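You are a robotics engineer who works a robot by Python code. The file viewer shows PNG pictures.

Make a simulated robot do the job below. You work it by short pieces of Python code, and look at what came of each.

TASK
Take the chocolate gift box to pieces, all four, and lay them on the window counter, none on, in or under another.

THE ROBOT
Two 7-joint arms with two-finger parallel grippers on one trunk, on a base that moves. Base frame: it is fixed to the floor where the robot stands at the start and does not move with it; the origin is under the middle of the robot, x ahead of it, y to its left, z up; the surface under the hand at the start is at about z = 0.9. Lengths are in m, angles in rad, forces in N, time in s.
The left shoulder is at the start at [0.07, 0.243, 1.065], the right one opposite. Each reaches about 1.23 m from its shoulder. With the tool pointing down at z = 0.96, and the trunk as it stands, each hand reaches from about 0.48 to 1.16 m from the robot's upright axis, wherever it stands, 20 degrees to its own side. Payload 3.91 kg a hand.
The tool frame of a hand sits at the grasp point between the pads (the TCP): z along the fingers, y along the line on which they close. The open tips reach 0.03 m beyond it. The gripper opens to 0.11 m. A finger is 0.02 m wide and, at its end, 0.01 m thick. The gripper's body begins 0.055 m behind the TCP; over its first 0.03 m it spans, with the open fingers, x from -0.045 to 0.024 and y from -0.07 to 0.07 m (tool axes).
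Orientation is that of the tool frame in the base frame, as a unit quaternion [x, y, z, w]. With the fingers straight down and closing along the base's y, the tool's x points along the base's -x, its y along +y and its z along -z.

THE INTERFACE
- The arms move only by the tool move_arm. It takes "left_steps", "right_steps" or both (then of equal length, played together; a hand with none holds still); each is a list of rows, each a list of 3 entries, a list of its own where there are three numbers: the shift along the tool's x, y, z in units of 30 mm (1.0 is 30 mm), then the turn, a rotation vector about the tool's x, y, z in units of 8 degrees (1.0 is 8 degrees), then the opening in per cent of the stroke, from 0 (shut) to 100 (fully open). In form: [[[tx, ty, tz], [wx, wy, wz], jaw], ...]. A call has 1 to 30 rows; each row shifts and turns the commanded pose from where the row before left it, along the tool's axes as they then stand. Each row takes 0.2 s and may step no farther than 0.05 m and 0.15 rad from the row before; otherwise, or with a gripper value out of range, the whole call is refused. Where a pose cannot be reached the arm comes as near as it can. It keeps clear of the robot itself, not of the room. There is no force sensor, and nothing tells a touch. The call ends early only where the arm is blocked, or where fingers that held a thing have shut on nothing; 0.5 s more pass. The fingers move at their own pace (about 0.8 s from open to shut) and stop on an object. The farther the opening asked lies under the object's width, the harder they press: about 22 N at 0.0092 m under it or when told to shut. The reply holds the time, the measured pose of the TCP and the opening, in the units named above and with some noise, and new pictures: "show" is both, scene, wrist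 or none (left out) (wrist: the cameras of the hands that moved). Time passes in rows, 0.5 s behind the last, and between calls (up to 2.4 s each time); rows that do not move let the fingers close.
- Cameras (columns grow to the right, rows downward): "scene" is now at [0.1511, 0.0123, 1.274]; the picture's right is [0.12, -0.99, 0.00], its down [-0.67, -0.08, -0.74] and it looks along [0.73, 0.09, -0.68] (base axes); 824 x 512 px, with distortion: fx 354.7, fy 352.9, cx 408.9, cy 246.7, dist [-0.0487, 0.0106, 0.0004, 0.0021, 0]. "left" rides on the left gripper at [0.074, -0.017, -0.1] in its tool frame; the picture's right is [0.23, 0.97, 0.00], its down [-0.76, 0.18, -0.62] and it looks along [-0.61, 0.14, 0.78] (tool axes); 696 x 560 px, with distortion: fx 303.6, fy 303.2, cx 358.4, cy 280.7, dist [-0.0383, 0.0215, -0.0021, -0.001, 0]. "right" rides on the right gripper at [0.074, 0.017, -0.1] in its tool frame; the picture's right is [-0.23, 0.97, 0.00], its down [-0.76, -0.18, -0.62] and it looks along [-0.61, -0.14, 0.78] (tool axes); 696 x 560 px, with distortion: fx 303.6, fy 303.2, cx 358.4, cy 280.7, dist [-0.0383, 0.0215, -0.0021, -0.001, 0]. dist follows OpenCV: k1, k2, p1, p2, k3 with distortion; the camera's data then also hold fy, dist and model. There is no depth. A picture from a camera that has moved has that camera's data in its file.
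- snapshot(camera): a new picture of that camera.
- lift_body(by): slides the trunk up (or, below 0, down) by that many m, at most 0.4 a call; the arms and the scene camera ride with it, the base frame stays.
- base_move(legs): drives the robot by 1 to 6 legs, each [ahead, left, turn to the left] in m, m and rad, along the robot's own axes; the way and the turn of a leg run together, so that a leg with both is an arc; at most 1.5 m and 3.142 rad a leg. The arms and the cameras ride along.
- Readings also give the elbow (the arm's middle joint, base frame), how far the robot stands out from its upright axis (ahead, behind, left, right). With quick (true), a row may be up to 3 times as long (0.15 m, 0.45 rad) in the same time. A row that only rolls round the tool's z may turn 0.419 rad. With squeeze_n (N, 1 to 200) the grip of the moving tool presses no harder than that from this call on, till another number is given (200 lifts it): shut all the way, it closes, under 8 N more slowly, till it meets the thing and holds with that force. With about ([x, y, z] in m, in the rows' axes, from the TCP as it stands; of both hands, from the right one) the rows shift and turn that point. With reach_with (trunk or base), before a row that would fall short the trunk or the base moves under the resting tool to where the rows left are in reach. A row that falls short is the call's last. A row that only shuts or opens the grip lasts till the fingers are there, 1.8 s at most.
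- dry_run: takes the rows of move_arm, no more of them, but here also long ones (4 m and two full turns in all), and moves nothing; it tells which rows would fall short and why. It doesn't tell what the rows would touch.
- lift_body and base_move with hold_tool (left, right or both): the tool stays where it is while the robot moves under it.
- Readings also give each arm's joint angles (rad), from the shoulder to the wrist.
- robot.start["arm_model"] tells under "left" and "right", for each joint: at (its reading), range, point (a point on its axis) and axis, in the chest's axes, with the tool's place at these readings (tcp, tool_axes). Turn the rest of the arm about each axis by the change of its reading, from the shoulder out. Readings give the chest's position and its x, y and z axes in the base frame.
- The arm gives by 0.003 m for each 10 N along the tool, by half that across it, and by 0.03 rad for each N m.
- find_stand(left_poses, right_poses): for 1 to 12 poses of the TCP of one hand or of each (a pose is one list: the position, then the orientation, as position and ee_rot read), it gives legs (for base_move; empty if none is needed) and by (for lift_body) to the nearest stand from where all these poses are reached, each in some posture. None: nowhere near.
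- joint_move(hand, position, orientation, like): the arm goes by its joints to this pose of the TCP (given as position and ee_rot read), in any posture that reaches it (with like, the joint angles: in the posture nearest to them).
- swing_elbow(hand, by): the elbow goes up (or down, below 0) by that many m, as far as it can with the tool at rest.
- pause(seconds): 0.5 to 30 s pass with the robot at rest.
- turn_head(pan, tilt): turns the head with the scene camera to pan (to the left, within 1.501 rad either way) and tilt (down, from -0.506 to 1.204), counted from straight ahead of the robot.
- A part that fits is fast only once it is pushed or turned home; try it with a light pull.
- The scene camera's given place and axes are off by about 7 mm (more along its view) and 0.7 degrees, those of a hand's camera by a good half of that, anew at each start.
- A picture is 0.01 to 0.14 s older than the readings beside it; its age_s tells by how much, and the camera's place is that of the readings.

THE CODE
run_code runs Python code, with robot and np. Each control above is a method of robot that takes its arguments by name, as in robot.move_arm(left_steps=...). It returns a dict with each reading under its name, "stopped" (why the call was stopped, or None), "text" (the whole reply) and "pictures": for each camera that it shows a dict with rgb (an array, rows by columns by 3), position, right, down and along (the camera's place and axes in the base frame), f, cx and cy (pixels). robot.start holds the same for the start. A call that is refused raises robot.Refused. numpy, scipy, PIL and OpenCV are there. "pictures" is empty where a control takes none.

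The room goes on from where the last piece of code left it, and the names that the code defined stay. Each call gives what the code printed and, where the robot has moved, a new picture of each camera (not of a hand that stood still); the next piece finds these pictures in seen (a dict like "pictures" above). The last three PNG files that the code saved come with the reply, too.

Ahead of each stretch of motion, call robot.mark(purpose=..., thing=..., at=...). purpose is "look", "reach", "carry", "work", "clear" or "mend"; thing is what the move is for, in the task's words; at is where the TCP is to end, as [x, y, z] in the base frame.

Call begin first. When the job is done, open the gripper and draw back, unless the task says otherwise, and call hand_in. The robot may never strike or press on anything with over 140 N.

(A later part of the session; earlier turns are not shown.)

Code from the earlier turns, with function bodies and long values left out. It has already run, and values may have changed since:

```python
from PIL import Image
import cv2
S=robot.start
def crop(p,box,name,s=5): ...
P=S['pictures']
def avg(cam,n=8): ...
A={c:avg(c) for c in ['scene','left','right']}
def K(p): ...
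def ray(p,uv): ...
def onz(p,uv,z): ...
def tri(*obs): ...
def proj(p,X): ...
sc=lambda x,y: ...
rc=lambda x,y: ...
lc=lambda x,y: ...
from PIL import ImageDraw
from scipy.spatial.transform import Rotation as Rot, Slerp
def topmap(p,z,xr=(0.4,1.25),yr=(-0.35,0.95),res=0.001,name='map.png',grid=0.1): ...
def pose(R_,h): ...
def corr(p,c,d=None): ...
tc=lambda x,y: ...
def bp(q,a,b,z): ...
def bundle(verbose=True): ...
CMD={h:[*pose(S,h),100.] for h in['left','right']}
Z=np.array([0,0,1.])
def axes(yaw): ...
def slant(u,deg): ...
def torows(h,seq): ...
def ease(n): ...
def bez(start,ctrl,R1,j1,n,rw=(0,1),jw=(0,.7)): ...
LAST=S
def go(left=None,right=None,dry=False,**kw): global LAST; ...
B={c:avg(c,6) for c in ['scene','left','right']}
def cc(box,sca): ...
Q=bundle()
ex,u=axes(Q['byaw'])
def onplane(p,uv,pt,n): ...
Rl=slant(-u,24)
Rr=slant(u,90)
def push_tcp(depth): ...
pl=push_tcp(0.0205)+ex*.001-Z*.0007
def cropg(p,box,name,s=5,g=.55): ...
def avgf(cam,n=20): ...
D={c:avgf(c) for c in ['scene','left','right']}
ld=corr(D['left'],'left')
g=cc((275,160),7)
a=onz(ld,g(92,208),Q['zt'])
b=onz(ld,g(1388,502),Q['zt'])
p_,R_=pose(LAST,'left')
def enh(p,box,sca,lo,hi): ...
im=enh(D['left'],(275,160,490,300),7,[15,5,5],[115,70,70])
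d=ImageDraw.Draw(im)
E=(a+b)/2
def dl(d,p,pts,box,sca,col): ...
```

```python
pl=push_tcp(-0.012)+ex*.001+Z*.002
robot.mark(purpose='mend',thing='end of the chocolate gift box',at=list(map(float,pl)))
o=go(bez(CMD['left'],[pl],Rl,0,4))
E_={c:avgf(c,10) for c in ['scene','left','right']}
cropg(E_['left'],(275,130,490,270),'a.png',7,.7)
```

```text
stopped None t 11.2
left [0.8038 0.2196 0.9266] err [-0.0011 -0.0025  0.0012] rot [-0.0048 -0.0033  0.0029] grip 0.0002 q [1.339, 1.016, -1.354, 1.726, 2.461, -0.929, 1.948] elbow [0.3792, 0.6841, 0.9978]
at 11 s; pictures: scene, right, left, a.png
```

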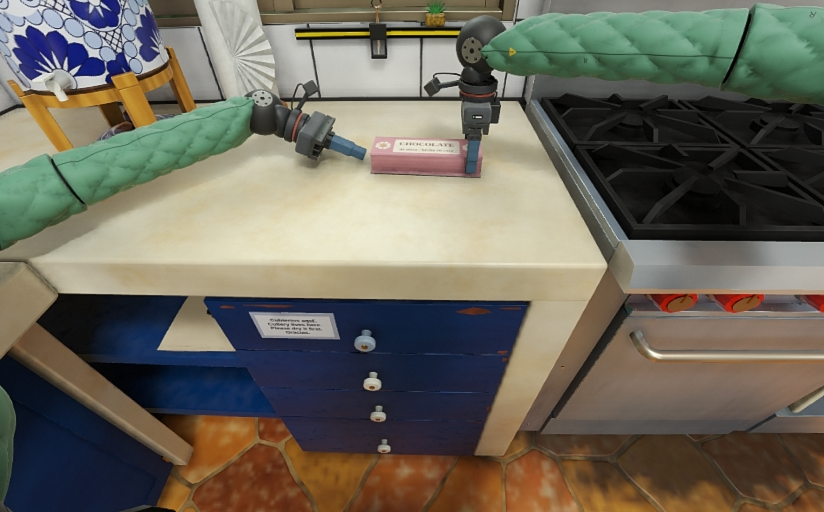

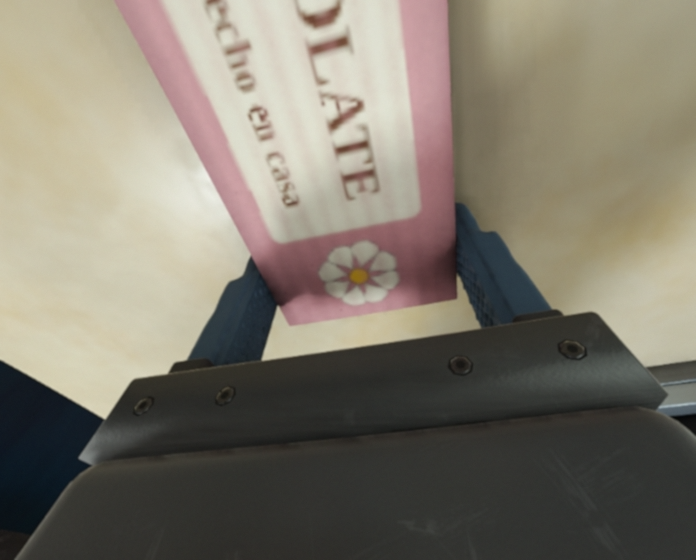

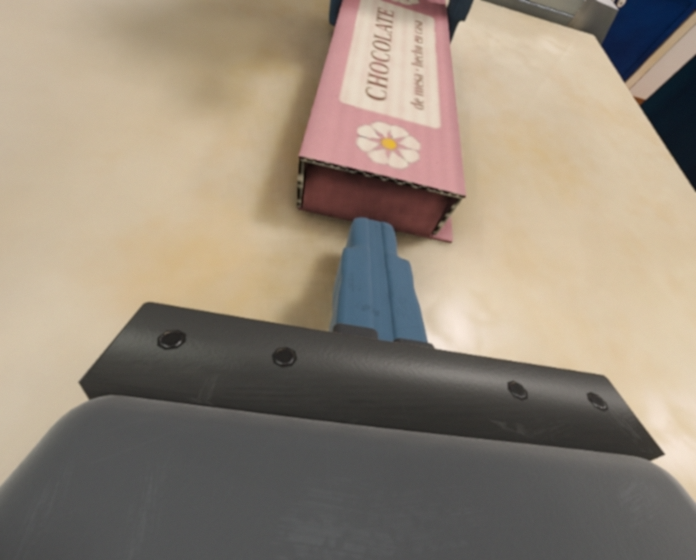

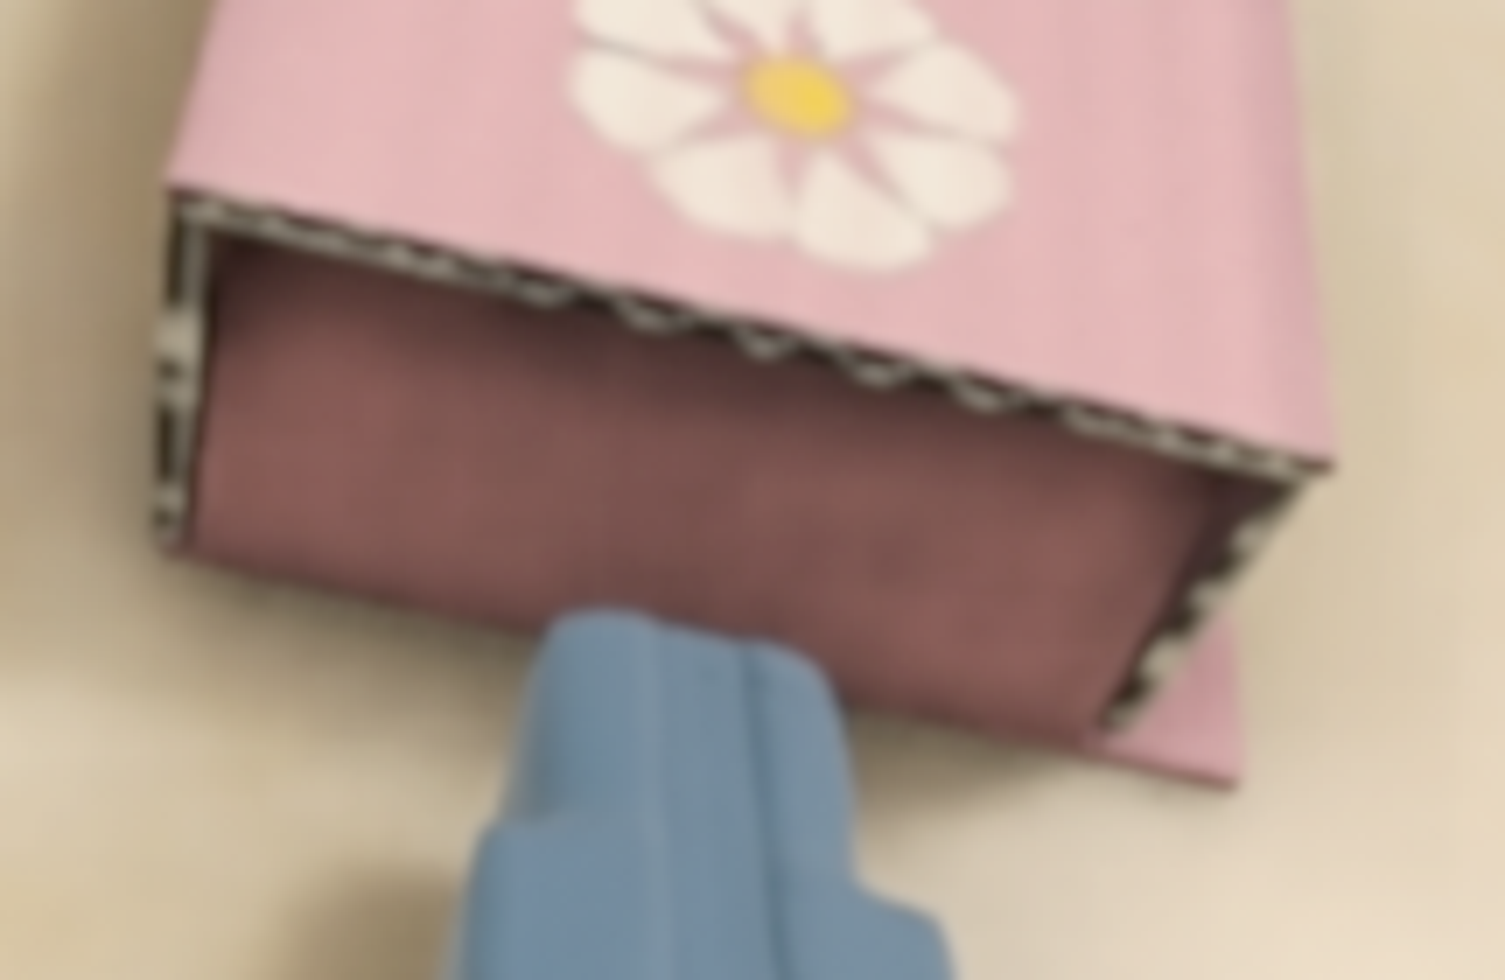

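```python
le=corr(E_['left'],'left');g=cc((275,130),7)
a=onz(le,g(165,183),Q['zt']);b=onz(le,g(1338,460),Q['zt']);print(a,b,onz(le,g(1243,778),Q['zt']-Q['H']))
C=(a+b)/2-u*Q['L']/2;C[2]=0;print('C',C)
Rl=slant(-ex,90)
pl=C-ex*(0.04+0.024)+u*0.055+Z*0.95
robot.mark(purpose='reach',thing='front ledge of the gift box base',at=list(map(float,pl)))
p0=CMD['left'][0]
Ls=bez(CMD['left'],[p0-ex*.035+Z*.03+u*.005,pl+u*.09-ex*.012+Z*.015,pl],Rl,0,18)
for p,R,j in Ls[::2]:print(p+R.apply([0,0,.03]),min((p+R.apply([x,y,-.055]))[2] for x in(-.045,.024) for y in(-.06,.06)))
o=go(Ls)
F_={c:avgf(c,10) for c in ['scene','left']}
cropg(F_['left'],(0,120,560,360),'a.png',3,.8)
```

```text
[0.8468 0.173  0.9351] [0.7656 0.1695 0.9351] [0.7545 0.169  0.8994]
C [0.8103 0.0599 0.    ]
[0.8026 0.1952 0.9148] 0.9091100771484081
[0.7919 0.1963 0.9194] 0.9173857663583654
[0.7776 0.1963 0.9244] 0.9295421455731347
[0.7623 0.1935 0.9283] 0.9446171750200006
[0.749  0.1862 0.9301] 0.9610284136358858
[0.7402 0.1733 0.9298] 0.976694433391304
[0.7371 0.1557 0.9275] 0.9896186268192118
[0.7387 0.1358 0.9242] 0.9986207181835591
[0.7426 0.1185 0.9211] 1.0036945974523128
stopped None t 15.3
left [0.743  0.1118 0.9517] err [-0.0013 -0.0007  0.0017] rot [-0.004  -0.0021  0.0017] grip 0.0002 q [1.681, 0.689, -1.545, 1.869, 1.67, -1.63, 1.222] elbow [0.5068, 0.5584, 1.1153]
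at 15 s; pictures: scene, left, a.png
```

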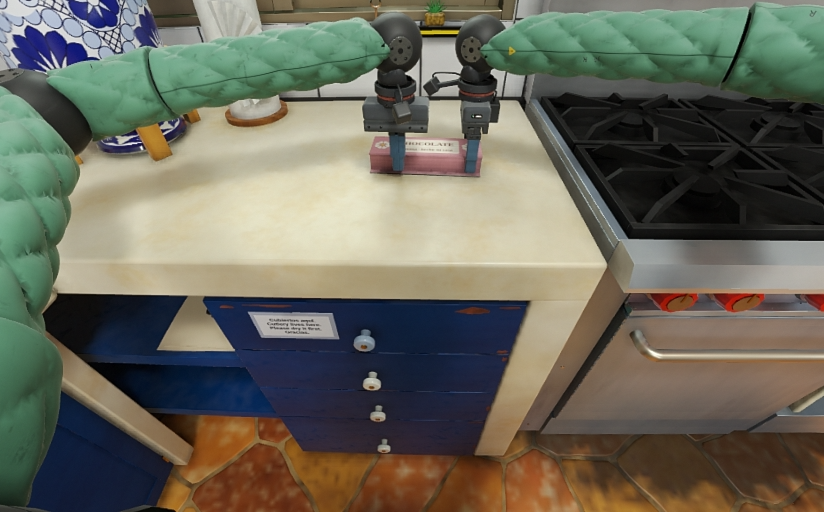

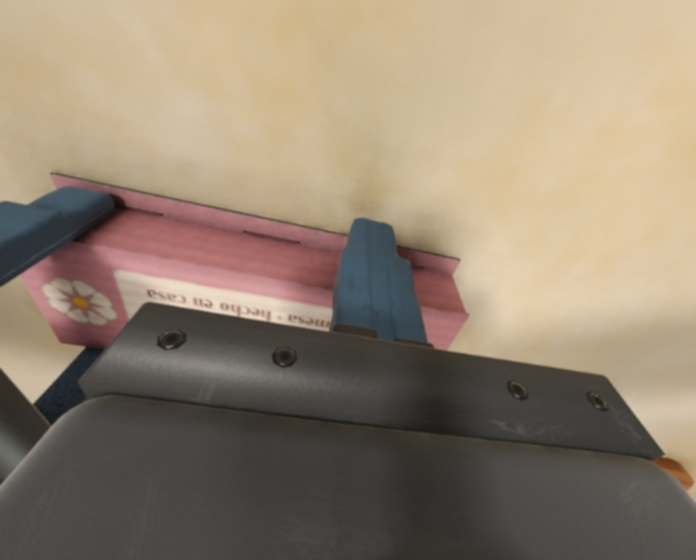

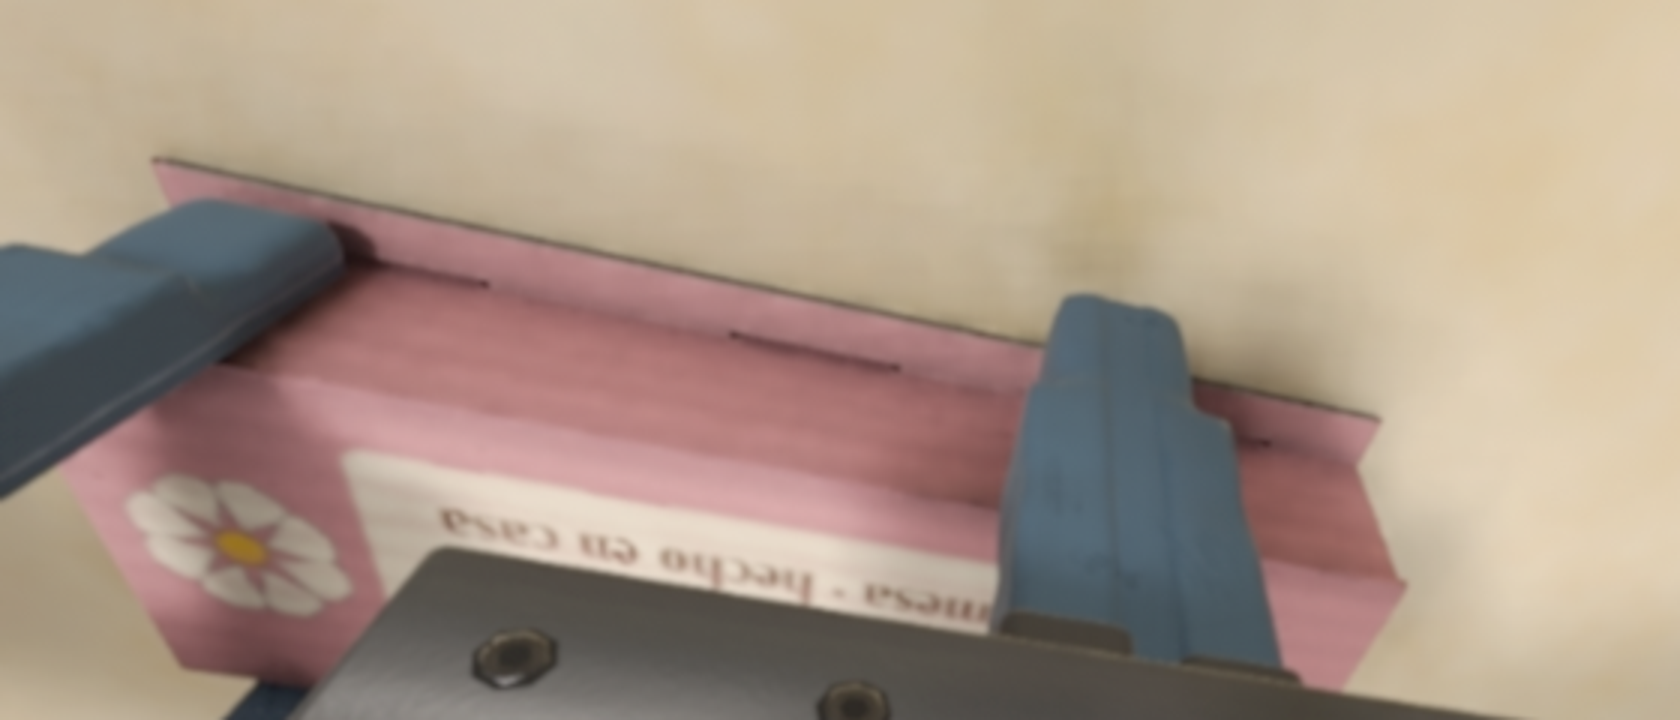

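```python
lf=corr(F_['left'],'left');g=cc((0,120),3)
for uv,z in[((1357,465),.8994),((1408,585),.9351),((1381,421),.8994),((152,162),.8994),((815,354),.8994),((242,549),.9351)]:
    X=onz(lf,g(*uv),z);print(uv,X,(X-C)@ex,(X-C)@u)
wall=(onz(lf,g(1408,585),.9351)-C)@ex
pl=C+ex*(wall-0.0125+.0008)+u*0.05+Z*0.925
robot.mark(purpose='work',thing='front ledge of the gift box base (hold it down)',at=list(map(float,pl)))
o=go(bez(CMD['left'],[pl+Z*.018,pl+Z*.012,pl],Rl,0,6))
G0={c:avgf(c,4) for c in ['scene','left']}
cropg(G0['left'],(0,120,560,360),'a.png',3,.8)
pr=CMD['right'][0]+Z*0.010
robot.mark(purpose='work',thing='cover of the gift box (pull its tabs out)',at=list(map(float,pr)))
o=go(right=bez(CMD['right'],[pr],Rr,0,4))
print(o['left_position'])
G1={c:avgf(c,4) for c in ['scene','left']}
cropg(G1['left'],(0,120,560,360),'b.png',3,.8)
crop(G1['scene'],(350,115,500,195),'c.png',9)
```

```text
(1357, 465) [0.768  0.1723 0.8994] -0.03813836379461259 0.11390287565053815
(1408, 585) [0.7677 0.1731 0.9351] -0.03843997545162585 0.11468628251288572
(1381, 421) [0.7565 0.172  0.8994] -0.049686531697095054 0.11395446615470407
(152, 162) [ 0.7646 -0.0517  0.8994] -0.049685432706870425 -0.10984629880797708
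(815, 354) [0.7718 0.0601 0.8994] -0.03847130988185076 0.0016173384185279352
(242, 549) [ 0.8161 -0.0286  0.9351] 0.002642819605405313 -0.08863240619576197
stopped None t 16.9
left [0.756  0.1077 0.9333] err [-0.0023 -0.0004  0.0083] rot [-0.004  -0.0001  0.0017] grip 0.0002 q [1.672, 0.672, -1.576, 1.834, 1.655, -1.599, 1.203] elbow [0.5147, 0.5478, 1.1126]
stopped None t 18.1
right [ 0.8111 -0.0268  0.944 ] err [-0.0018 -0.0025 -0.0025] rot [-0.0027 -0.0057 -0.0052] grip 0.0806 q [1.841, 0.476, -1.796, 1.639, -1.349, 1.456, -0.48] elbow [0.5495, -0.4599, 1.1899]
[0.7556, 0.1063, 0.935]
at 18 s; pictures: scene, right, left, a.png, b.png, c.png
```

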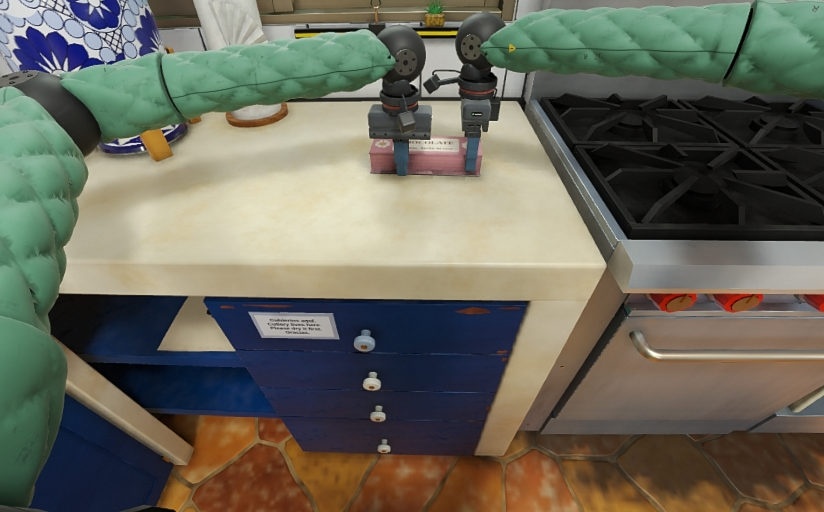

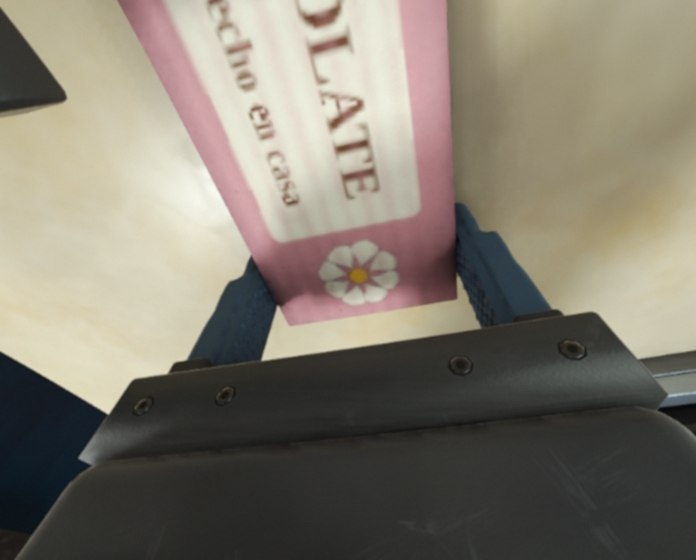

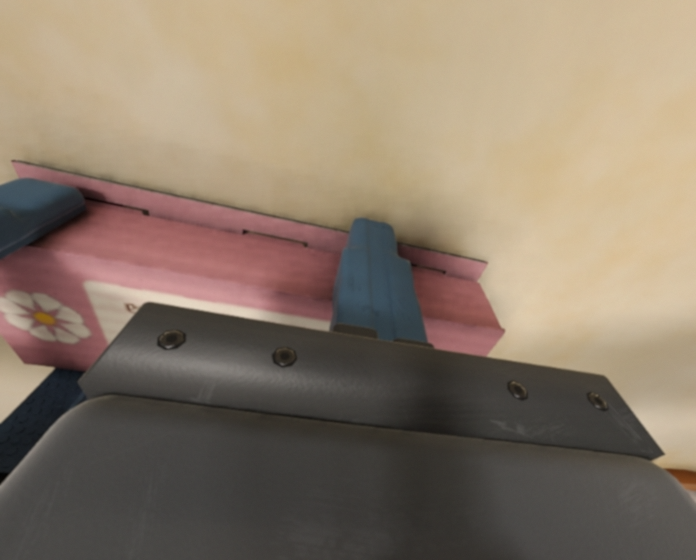

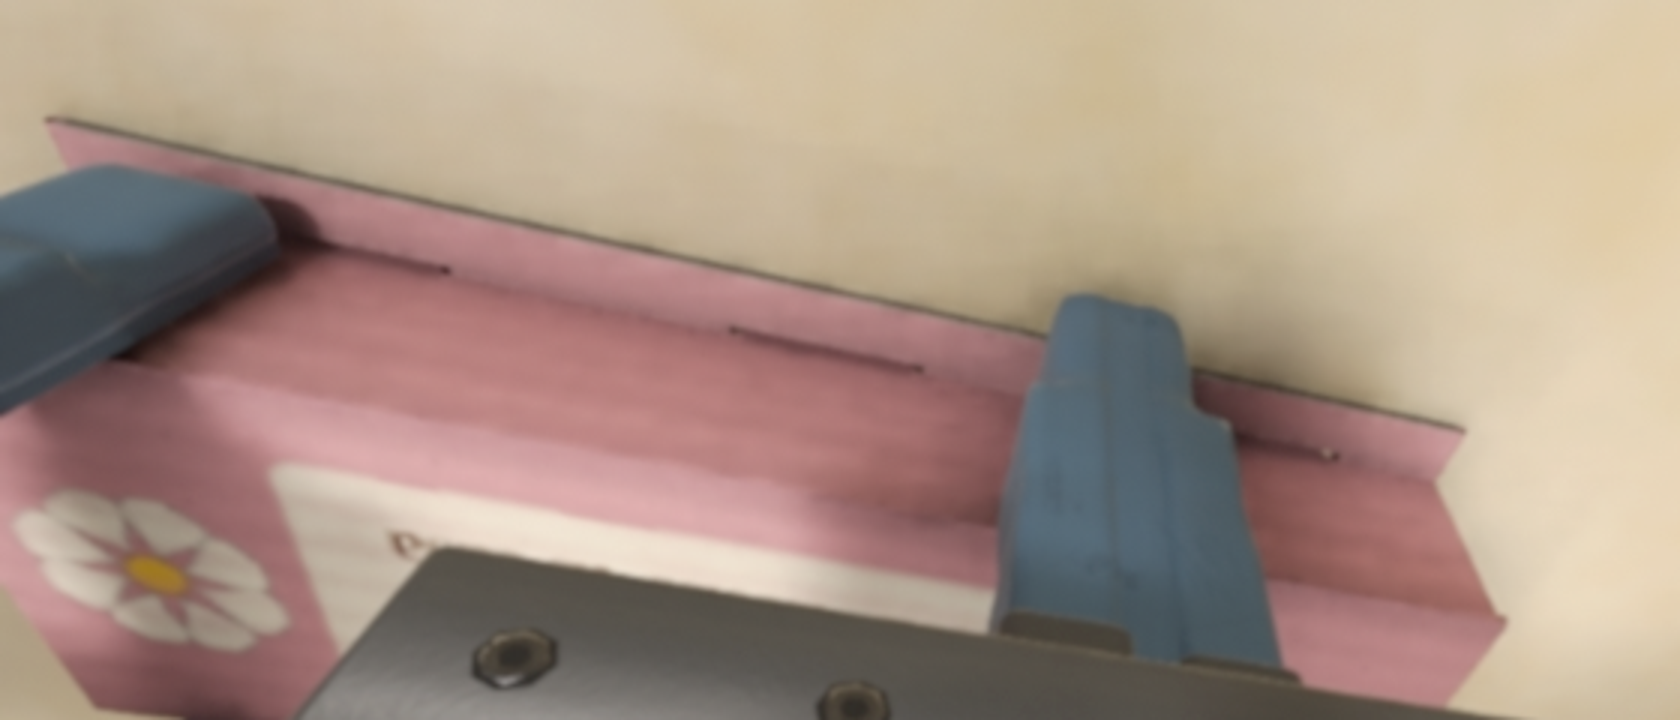

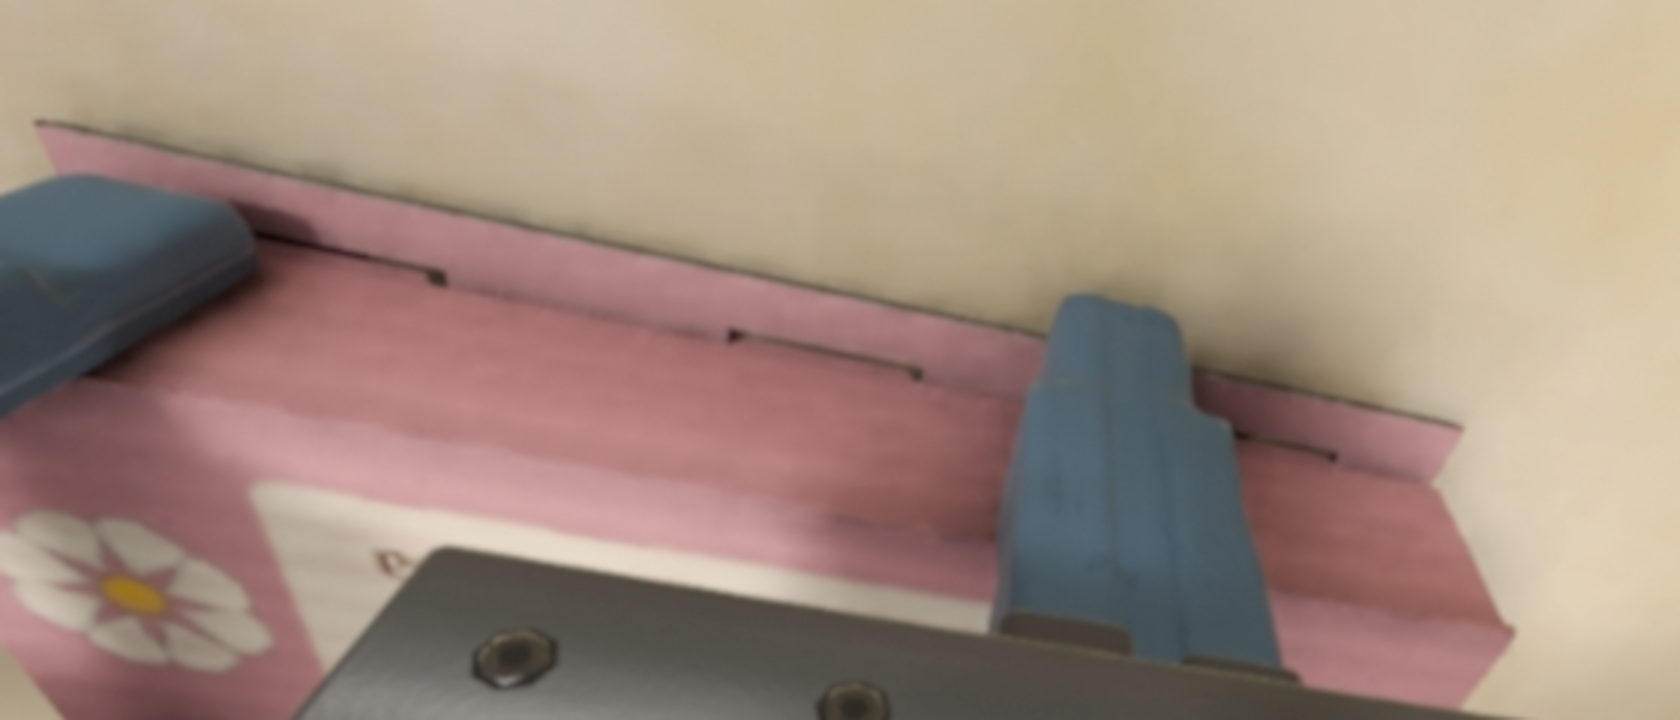

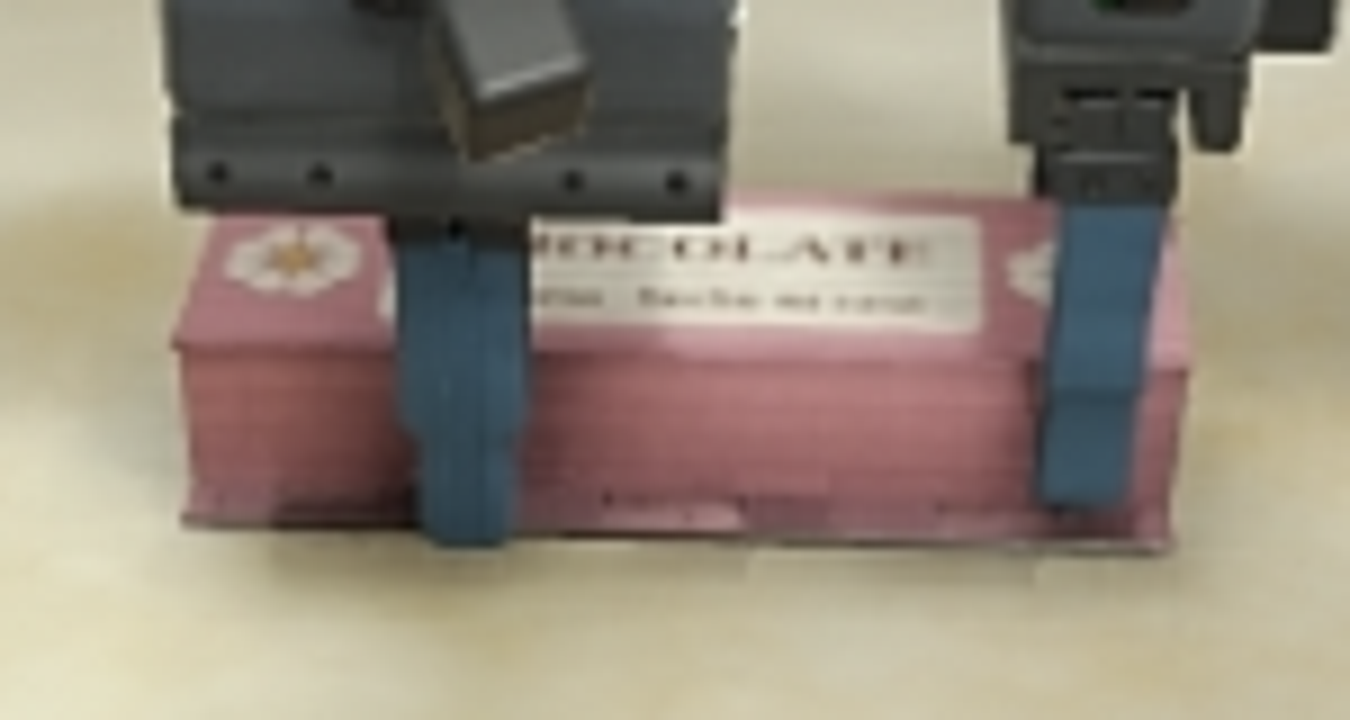

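```python
print(G0['left']['position'],G1['left']['position'],LAST['chest position'])
pr=CMD['right'][0]+Z*0.015+ex*.001
robot.mark(purpose='work',thing='cover of the gift box (pull its tabs out)',at=list(map(float,pr)))
o=go(right=bez(CMD['right'],[pr],Rr,0,4))
print(o['left_position'],o['chest position'])
G2={c:avgf(c,4) for c in ['scene','left','right']}
cropg(G2['left'],(0,120,560,360),'b.png',3,.8)
crop(G2['scene'],(350,115,500,195),'c.png',9)
```

```text
[0.683  0.0851 1.0339] [0.6848 0.0875 1.0337] [0.0102, 0.0002, 1.0642]
stopped None t 19.3
right [ 0.8106 -0.0242  0.9624] err [-0.0033  0.      0.0009] rot [ 0.0043 -0.0042 -0.0052] grip 0.081 q [1.854, 0.476, -1.782, 1.632, -1.335, 1.47, -0.485] elbow [0.5482, -0.459, 1.1977]
[0.7561, 0.1059, 0.9383] [0.0094, 0.0007, 1.0643]
at 19 s; pictures: scene, right, left, b.png, c.png
```

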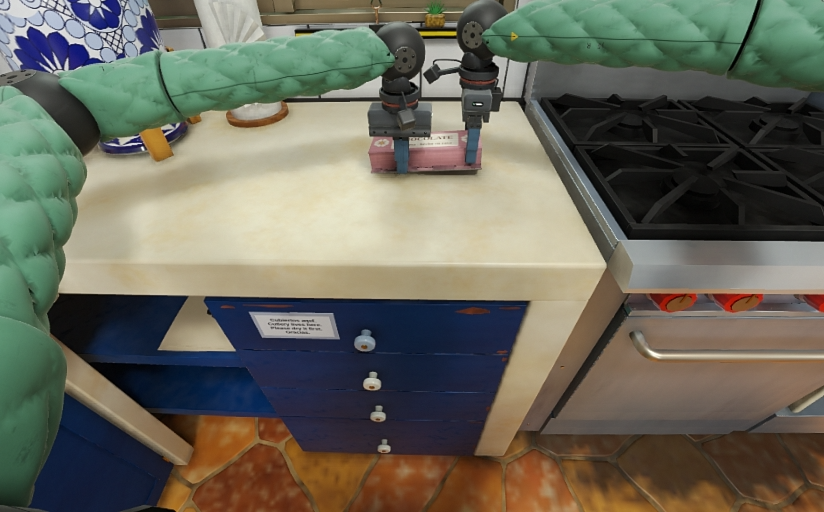

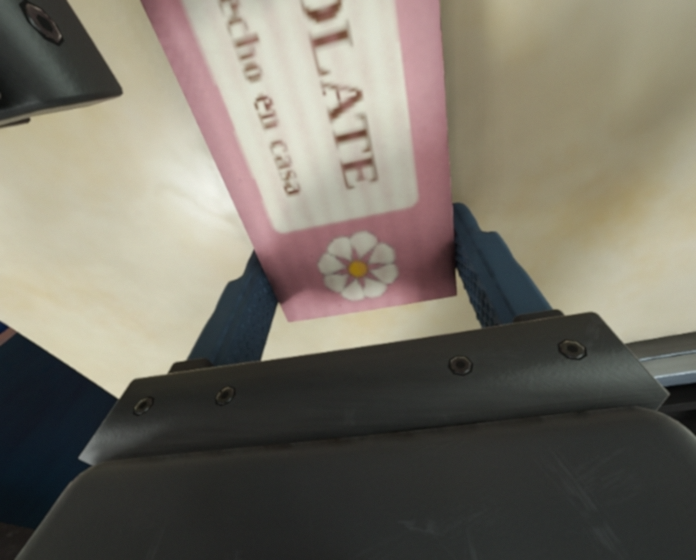

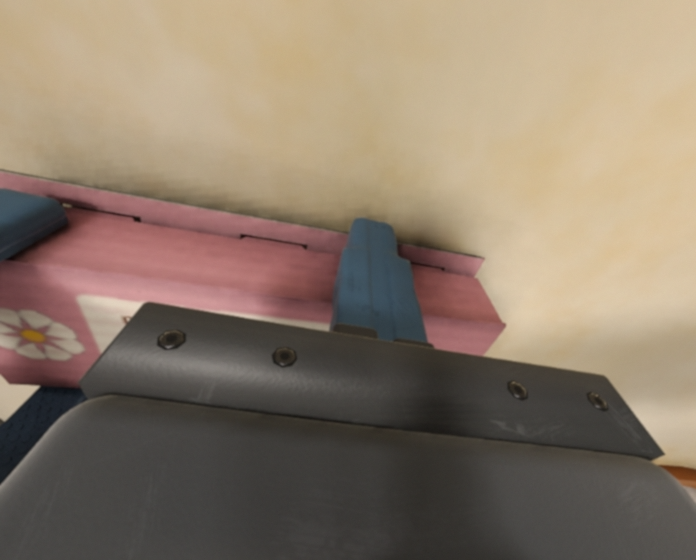

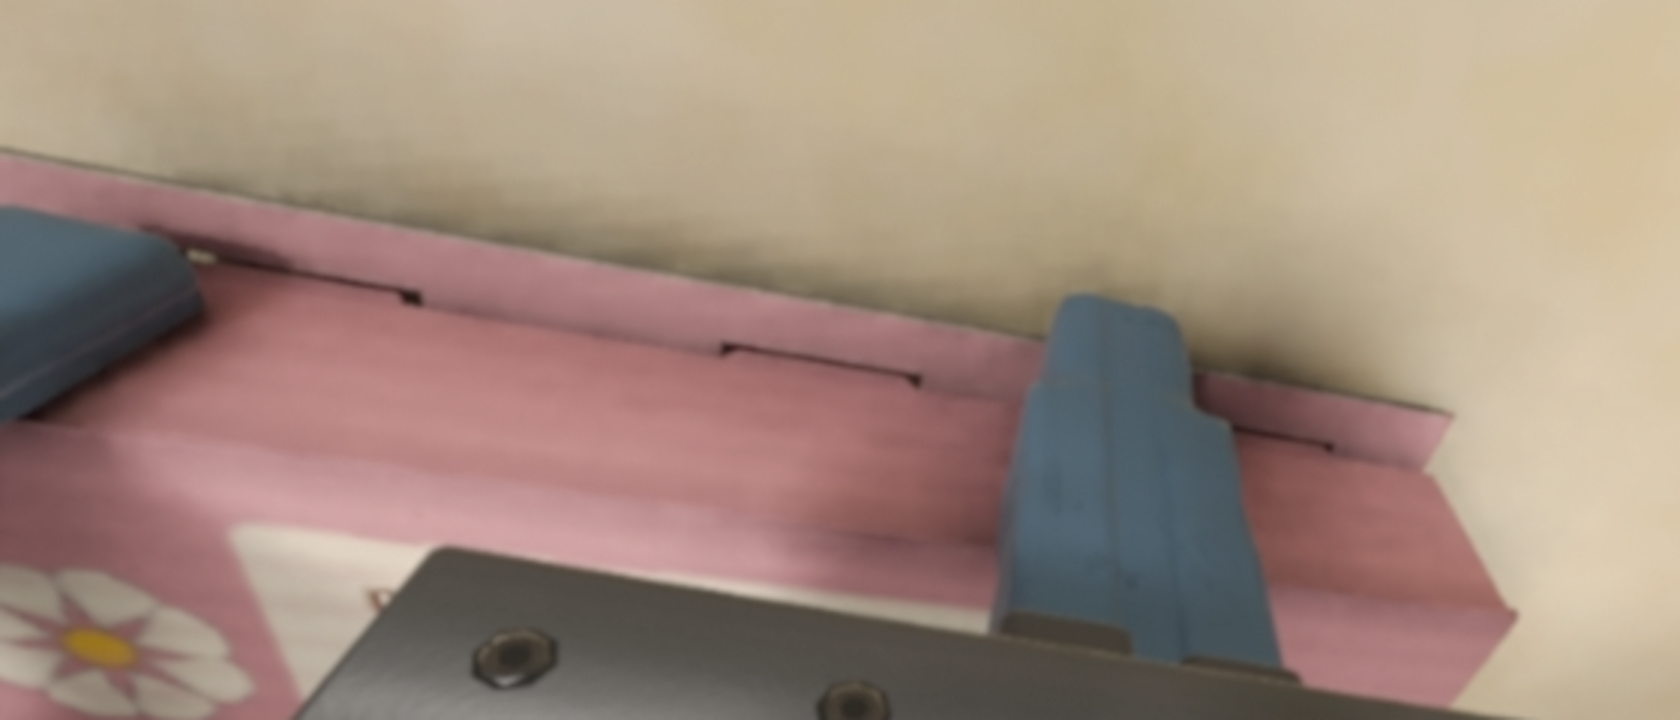

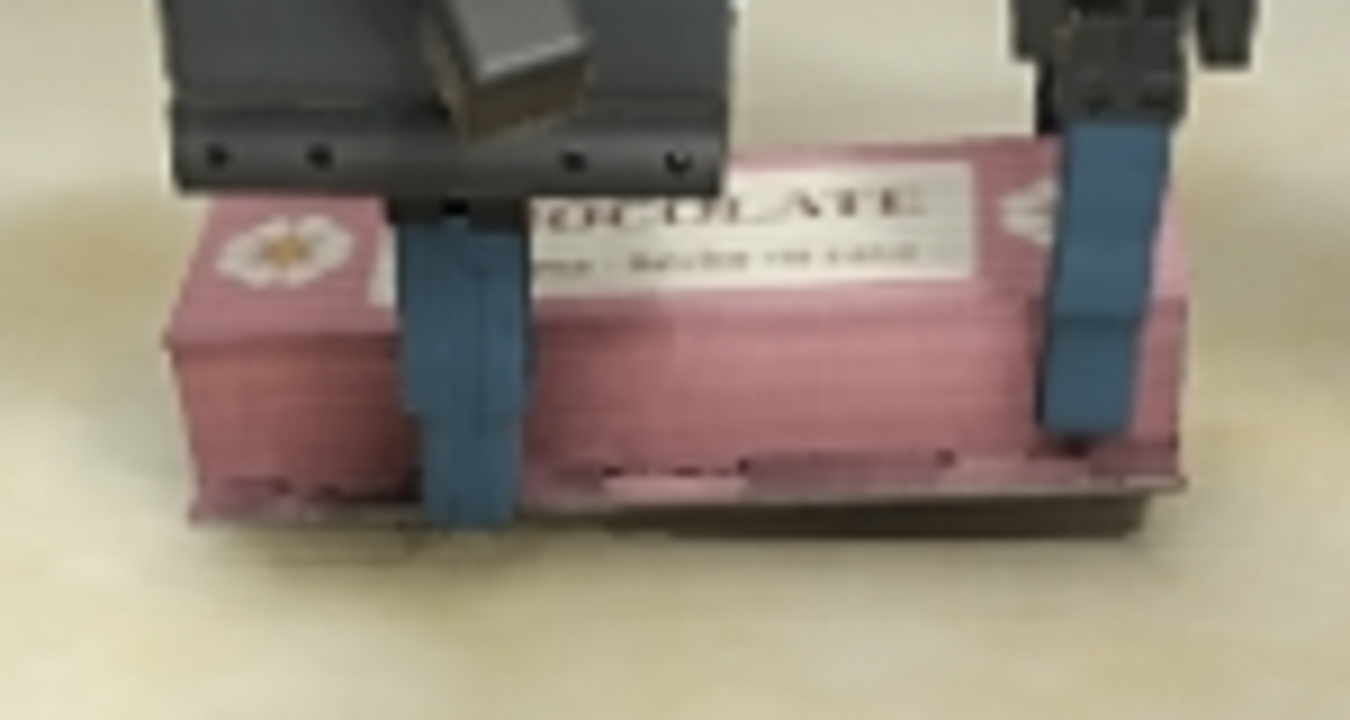

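```python
G2={c:avgf(c,16) for c in ['scene','left','right']}
sg=corr(G2['scene'],'scene');lg=corr(G2['left'],'left');gs=cc((350,115),9);g=cc((0,120),3)
for n,a,b in[('flange L',(190,517),(1454,414)),('top L',(163,343),(1519,612)),('slot mid L',(607,470),(918,381)),('slot mid R',(744,466),(724,348)),('slot R L',(945,458),(415,297))]:
    print(n,tri((sg,gs(*a)),(lg,g(*b))))
for uv in[(1138,535),(900,537),(640,533)]:
    X=onz(sg,gs(*uv),.899);print('band',X,(proj(lg,X)[0]-[0,120])*3)
crop(G2['left'],(0,150,200,270),'a.png',8)
crop(G2['left'],(220,200,520,340),'b.png',5)
cropg(G2['scene'],(360,135,500,190),'c.png',11,.7)
print(LAST['text'])
```

```text
flange L (array([0.7581, 0.1707, 0.8996]), [0.0, 0.0])
top L (array([0.769 , 0.176 , 0.9373]), [0.0, 0.0])
slot mid L (array([0.7717, 0.0765, 0.9093]), [0.0006, 0.0006])
slot mid R (array([0.7721, 0.0458, 0.9122]), [0.0007, 0.0007])
slot R L (array([0.7729, 0.0015, 0.9165]), [0.0006, 0.0006])
band [ 0.7731 -0.0424  0.899 ] [181.576  170.3123]
band [0.7665 0.0105 0.899 ] [532.3983 221.956 ]
band [0.7622 0.0686 0.899 ] [892.2016 288.5845]
t: 19.3
left_position: [0.7561, 0.1059, 0.9383]
left_ee_rot: [-0.02, 1.0, -0.006, 0.007]
left_grip_width: 0.0002
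left_joint angles: [1.676, 0.674, -1.571, 1.838, 1.651, -1.593, 1.206]
left_elbow: [0.5148, 0.55, 1.11]
right_position: [0.8106, -0.0242, 0.9624]
right_ee_rot: [0.696, 0.718, 0.003, 0.0]
right_grip_width: 0.081
right_joint angles: [1.854, 0.476, -1.782, 1.632, -1.335, 1.47, -0.485]
right_elbow: [0.5482, -0.459, 1.1977]
right joints allow a turn about the tool's z of: [3.84, -2.443]
trunk travel left (down, up): [-0.51, 0.43]
robot x, y, heading: [-0.0011, 0.0001, -0.003]
stands out: [0.868, 0.27, 0.63, 0.545]
chest position: [0.0094, 0.0007, 1.0643]
chest axes: [[1.0, 0.0002, -0.009], [-0.0002, 1.0, -0.0011], [0.009, 0.0011, 1.0]]
head pan, tilt: [0.117, 0.733]
at 19 s; pictures: a.png, b.png, c.png
```

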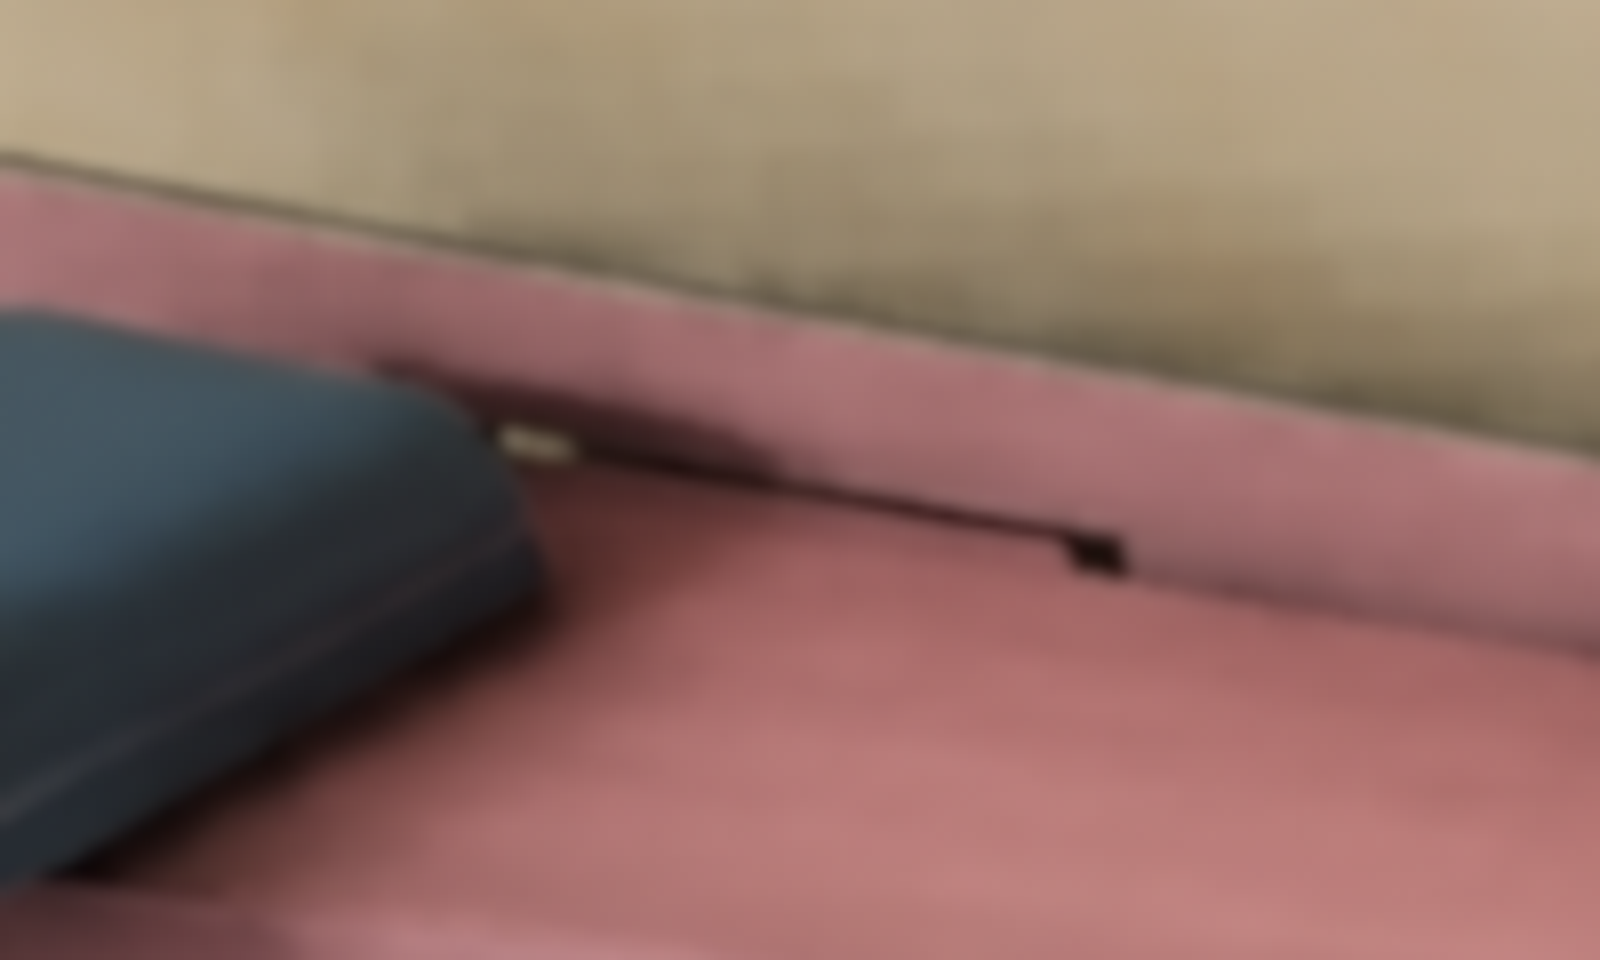

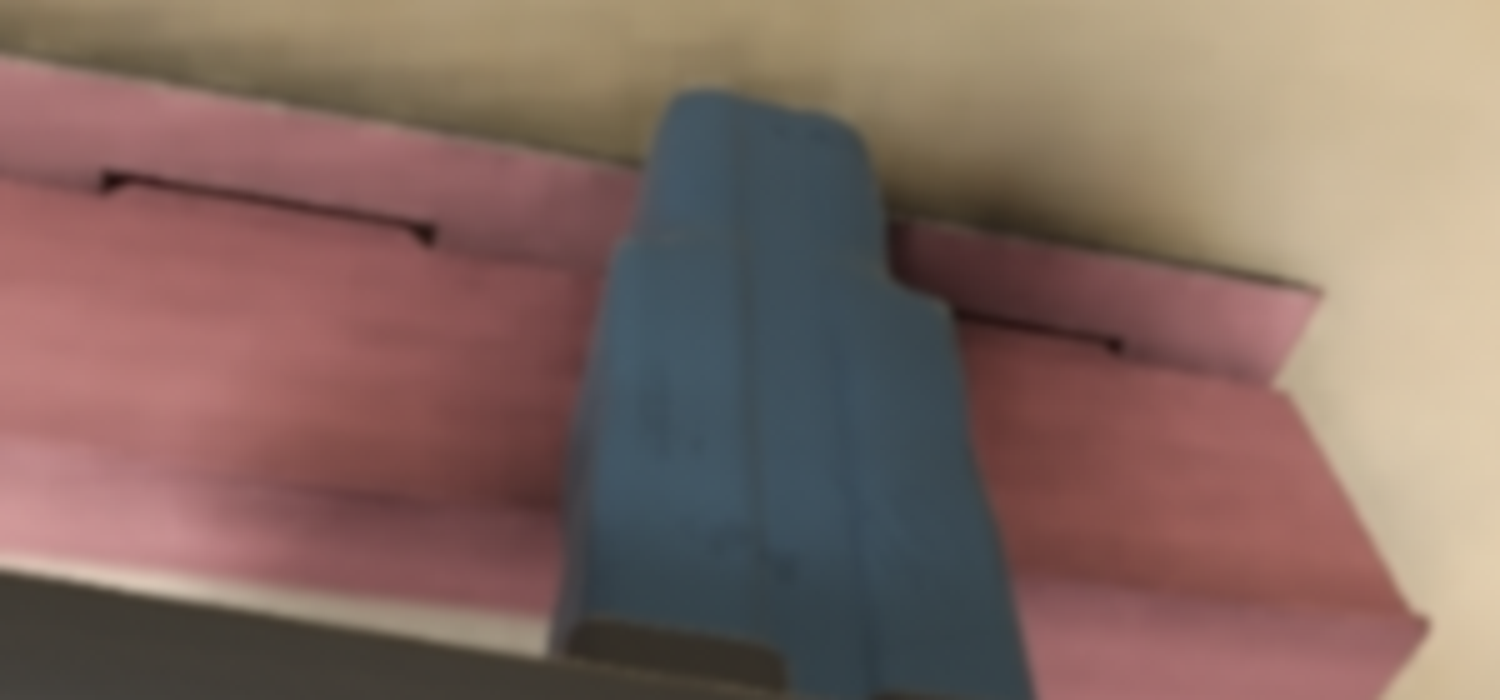

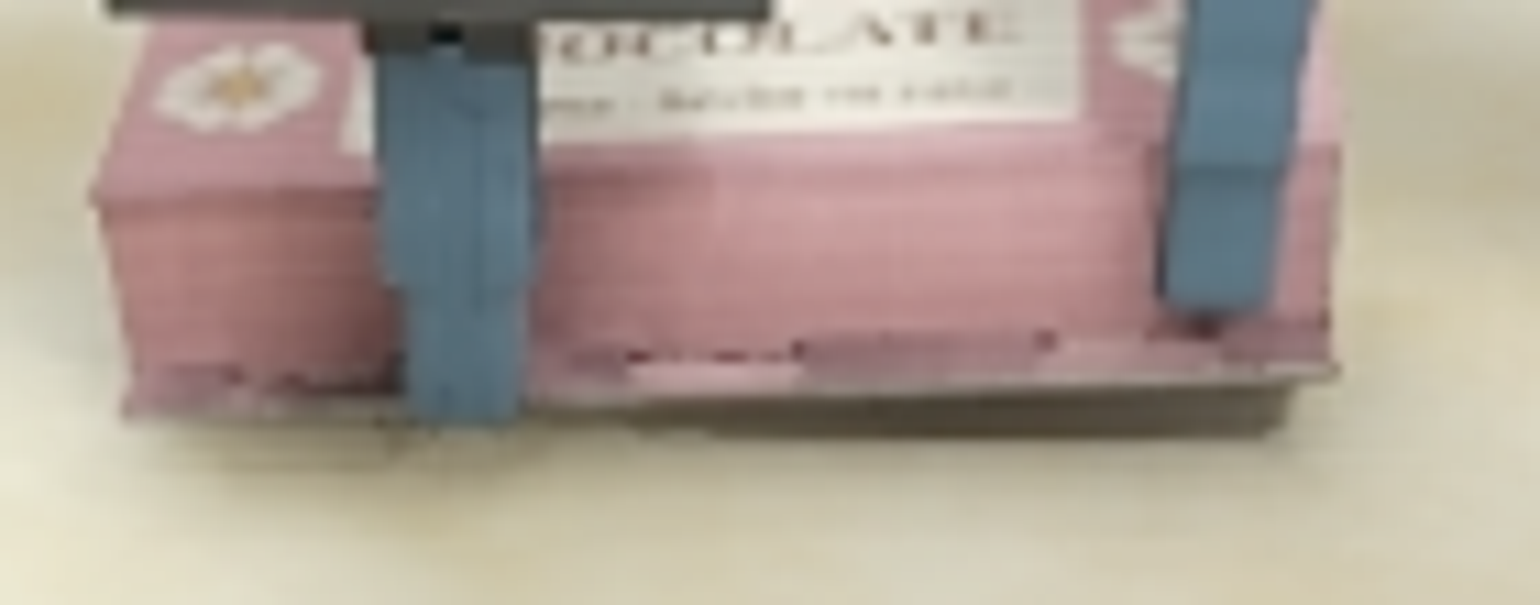

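```python
TOOLCAM={}
for h in['left','right']:
    p0,R0=pose(S,h);p=P[h];M=np.stack([p['right'],p['down'],p['along']],1)
    TOOLCAM[h]=(R0.inv().apply(p['position']-p0),R0.inv()*Rot.from_matrix(M))
def toolpose(p,h):
    R=Rot.from_matrix(np.stack([p['right'],p['down'],p['along']],1))*TOOLCAM[h][1].inv();return p['position']-R.apply(TOOLCAM[h][0]),R
def avgf(cam,n=8):
    ps=[robot.snapshot(camera=cam)['pictures'][cam] for i in range(n)]
    p=dict(ps[-1]);p['f32']=np.mean([q['rgb'] for q in ps],0);p['rgb']=p['f32'].round().astype(np.uint8)
    for k in['position','right','down','along']:p[k]=np.mean([q[k] for q in ps],0)
    p['sd']=np.std([q['position'] for q in ps],0);return p
def errs(G):
    for h in['left','right']:
        if h in G:
            p,R=toolpose(G[h],h);print(h,p,'err',p-CMD[h][0],(R*CMD[h][1].inv()).as_rotvec(),G[h].get('sd'))
G2={c:avgf(c,12) for c in ['scene','left','right']};errs(G2)
for n,G in[('B',B),('D',D),('E',E_),('F',F_),('G0',G0),('G1',G1),('G2',G2)]:
    print(n,G['scene']['position'],G['scene']['along'],[(h,toolpose(G[h],h)[0]) for h in['left','right'] if h in G])
```

```text
left [0.7578 0.1047 0.9387] err [-0.0006 -0.0033  0.0137] [-0.0124 -0.0142  0.0012] [0. 0. 0.]
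right [ 0.8123 -0.0264  0.9628] err [-0.0016 -0.0022  0.0013] [ 0.0039 -0.004  -0.0007] [0. 0. 0.]
B [0.152  0.0135 1.2736] [ 0.7308  0.0854 -0.6773] [('left', array([0.8033, 0.2489, 0.9562])), ('right', array([ 0.8127, -0.0217,  0.9959]))]
D [0.1522 0.0133 1.2741] [ 0.7307  0.0855 -0.6774] [('left', array([0.8077, 0.194 , 0.9241])), ('right', array([ 0.8136, -0.0291,  0.9378]))]
E [0.1522 0.0134 1.274 ] [ 0.7307  0.0853 -0.6773] [('left', array([0.8061, 0.2203, 0.9275])), ('right', array([ 0.8121, -0.0259,  0.9393]))]
F [0.1529 0.0115 1.273 ] [ 0.7303  0.0864 -0.6776] [('left', array([0.7435, 0.1096, 0.9523]))]
G0 [0.1509 0.0114 1.2745] [ 0.7314  0.0865 -0.6765] [('left', array([0.7562, 0.1038, 0.9339]))]
G1 [0.1514 0.0114 1.2742] [ 0.7311  0.0865 -0.6768] [('left', array([0.7582, 0.106 , 0.9338]))]
G2 [0.1505 0.0119 1.2744] [ 0.7316  0.0864 -0.6763] [('left', array([0.7578, 0.1047, 0.9387])), ('right', array([ 0.8123, -0.0264,  0.9628]))]
at 19 s; pictures: none, as the robot has not moved
```

```python
def strip(Gs,cam,box,sca,name,vert=True,gam=1):
    ims=[cv2.resize(G[cam]['f32'][box[1]:box[3],box[0]:box[2]],None,fx=sca,fy=sca,interpolation=cv2.INTER_CUBIC) for G in Gs]
    x=np.concatenate(ims,0 if vert else 1);Image.fromarray((255*np.clip(x/255,0,1)**gam).astype(np.uint8)).save(name)
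strip([G0,G1,G2],'left',(225,212,335,258),9,'a.png')
strip([G0,G1,G2],'left',(400,245,510,291),9,'b.png')
strip([G0,G1,G2],'scene',(362,128,492,182),8,'c.png')
```

```text
at 19 s; pictures: a.png, b.png, c.png
```

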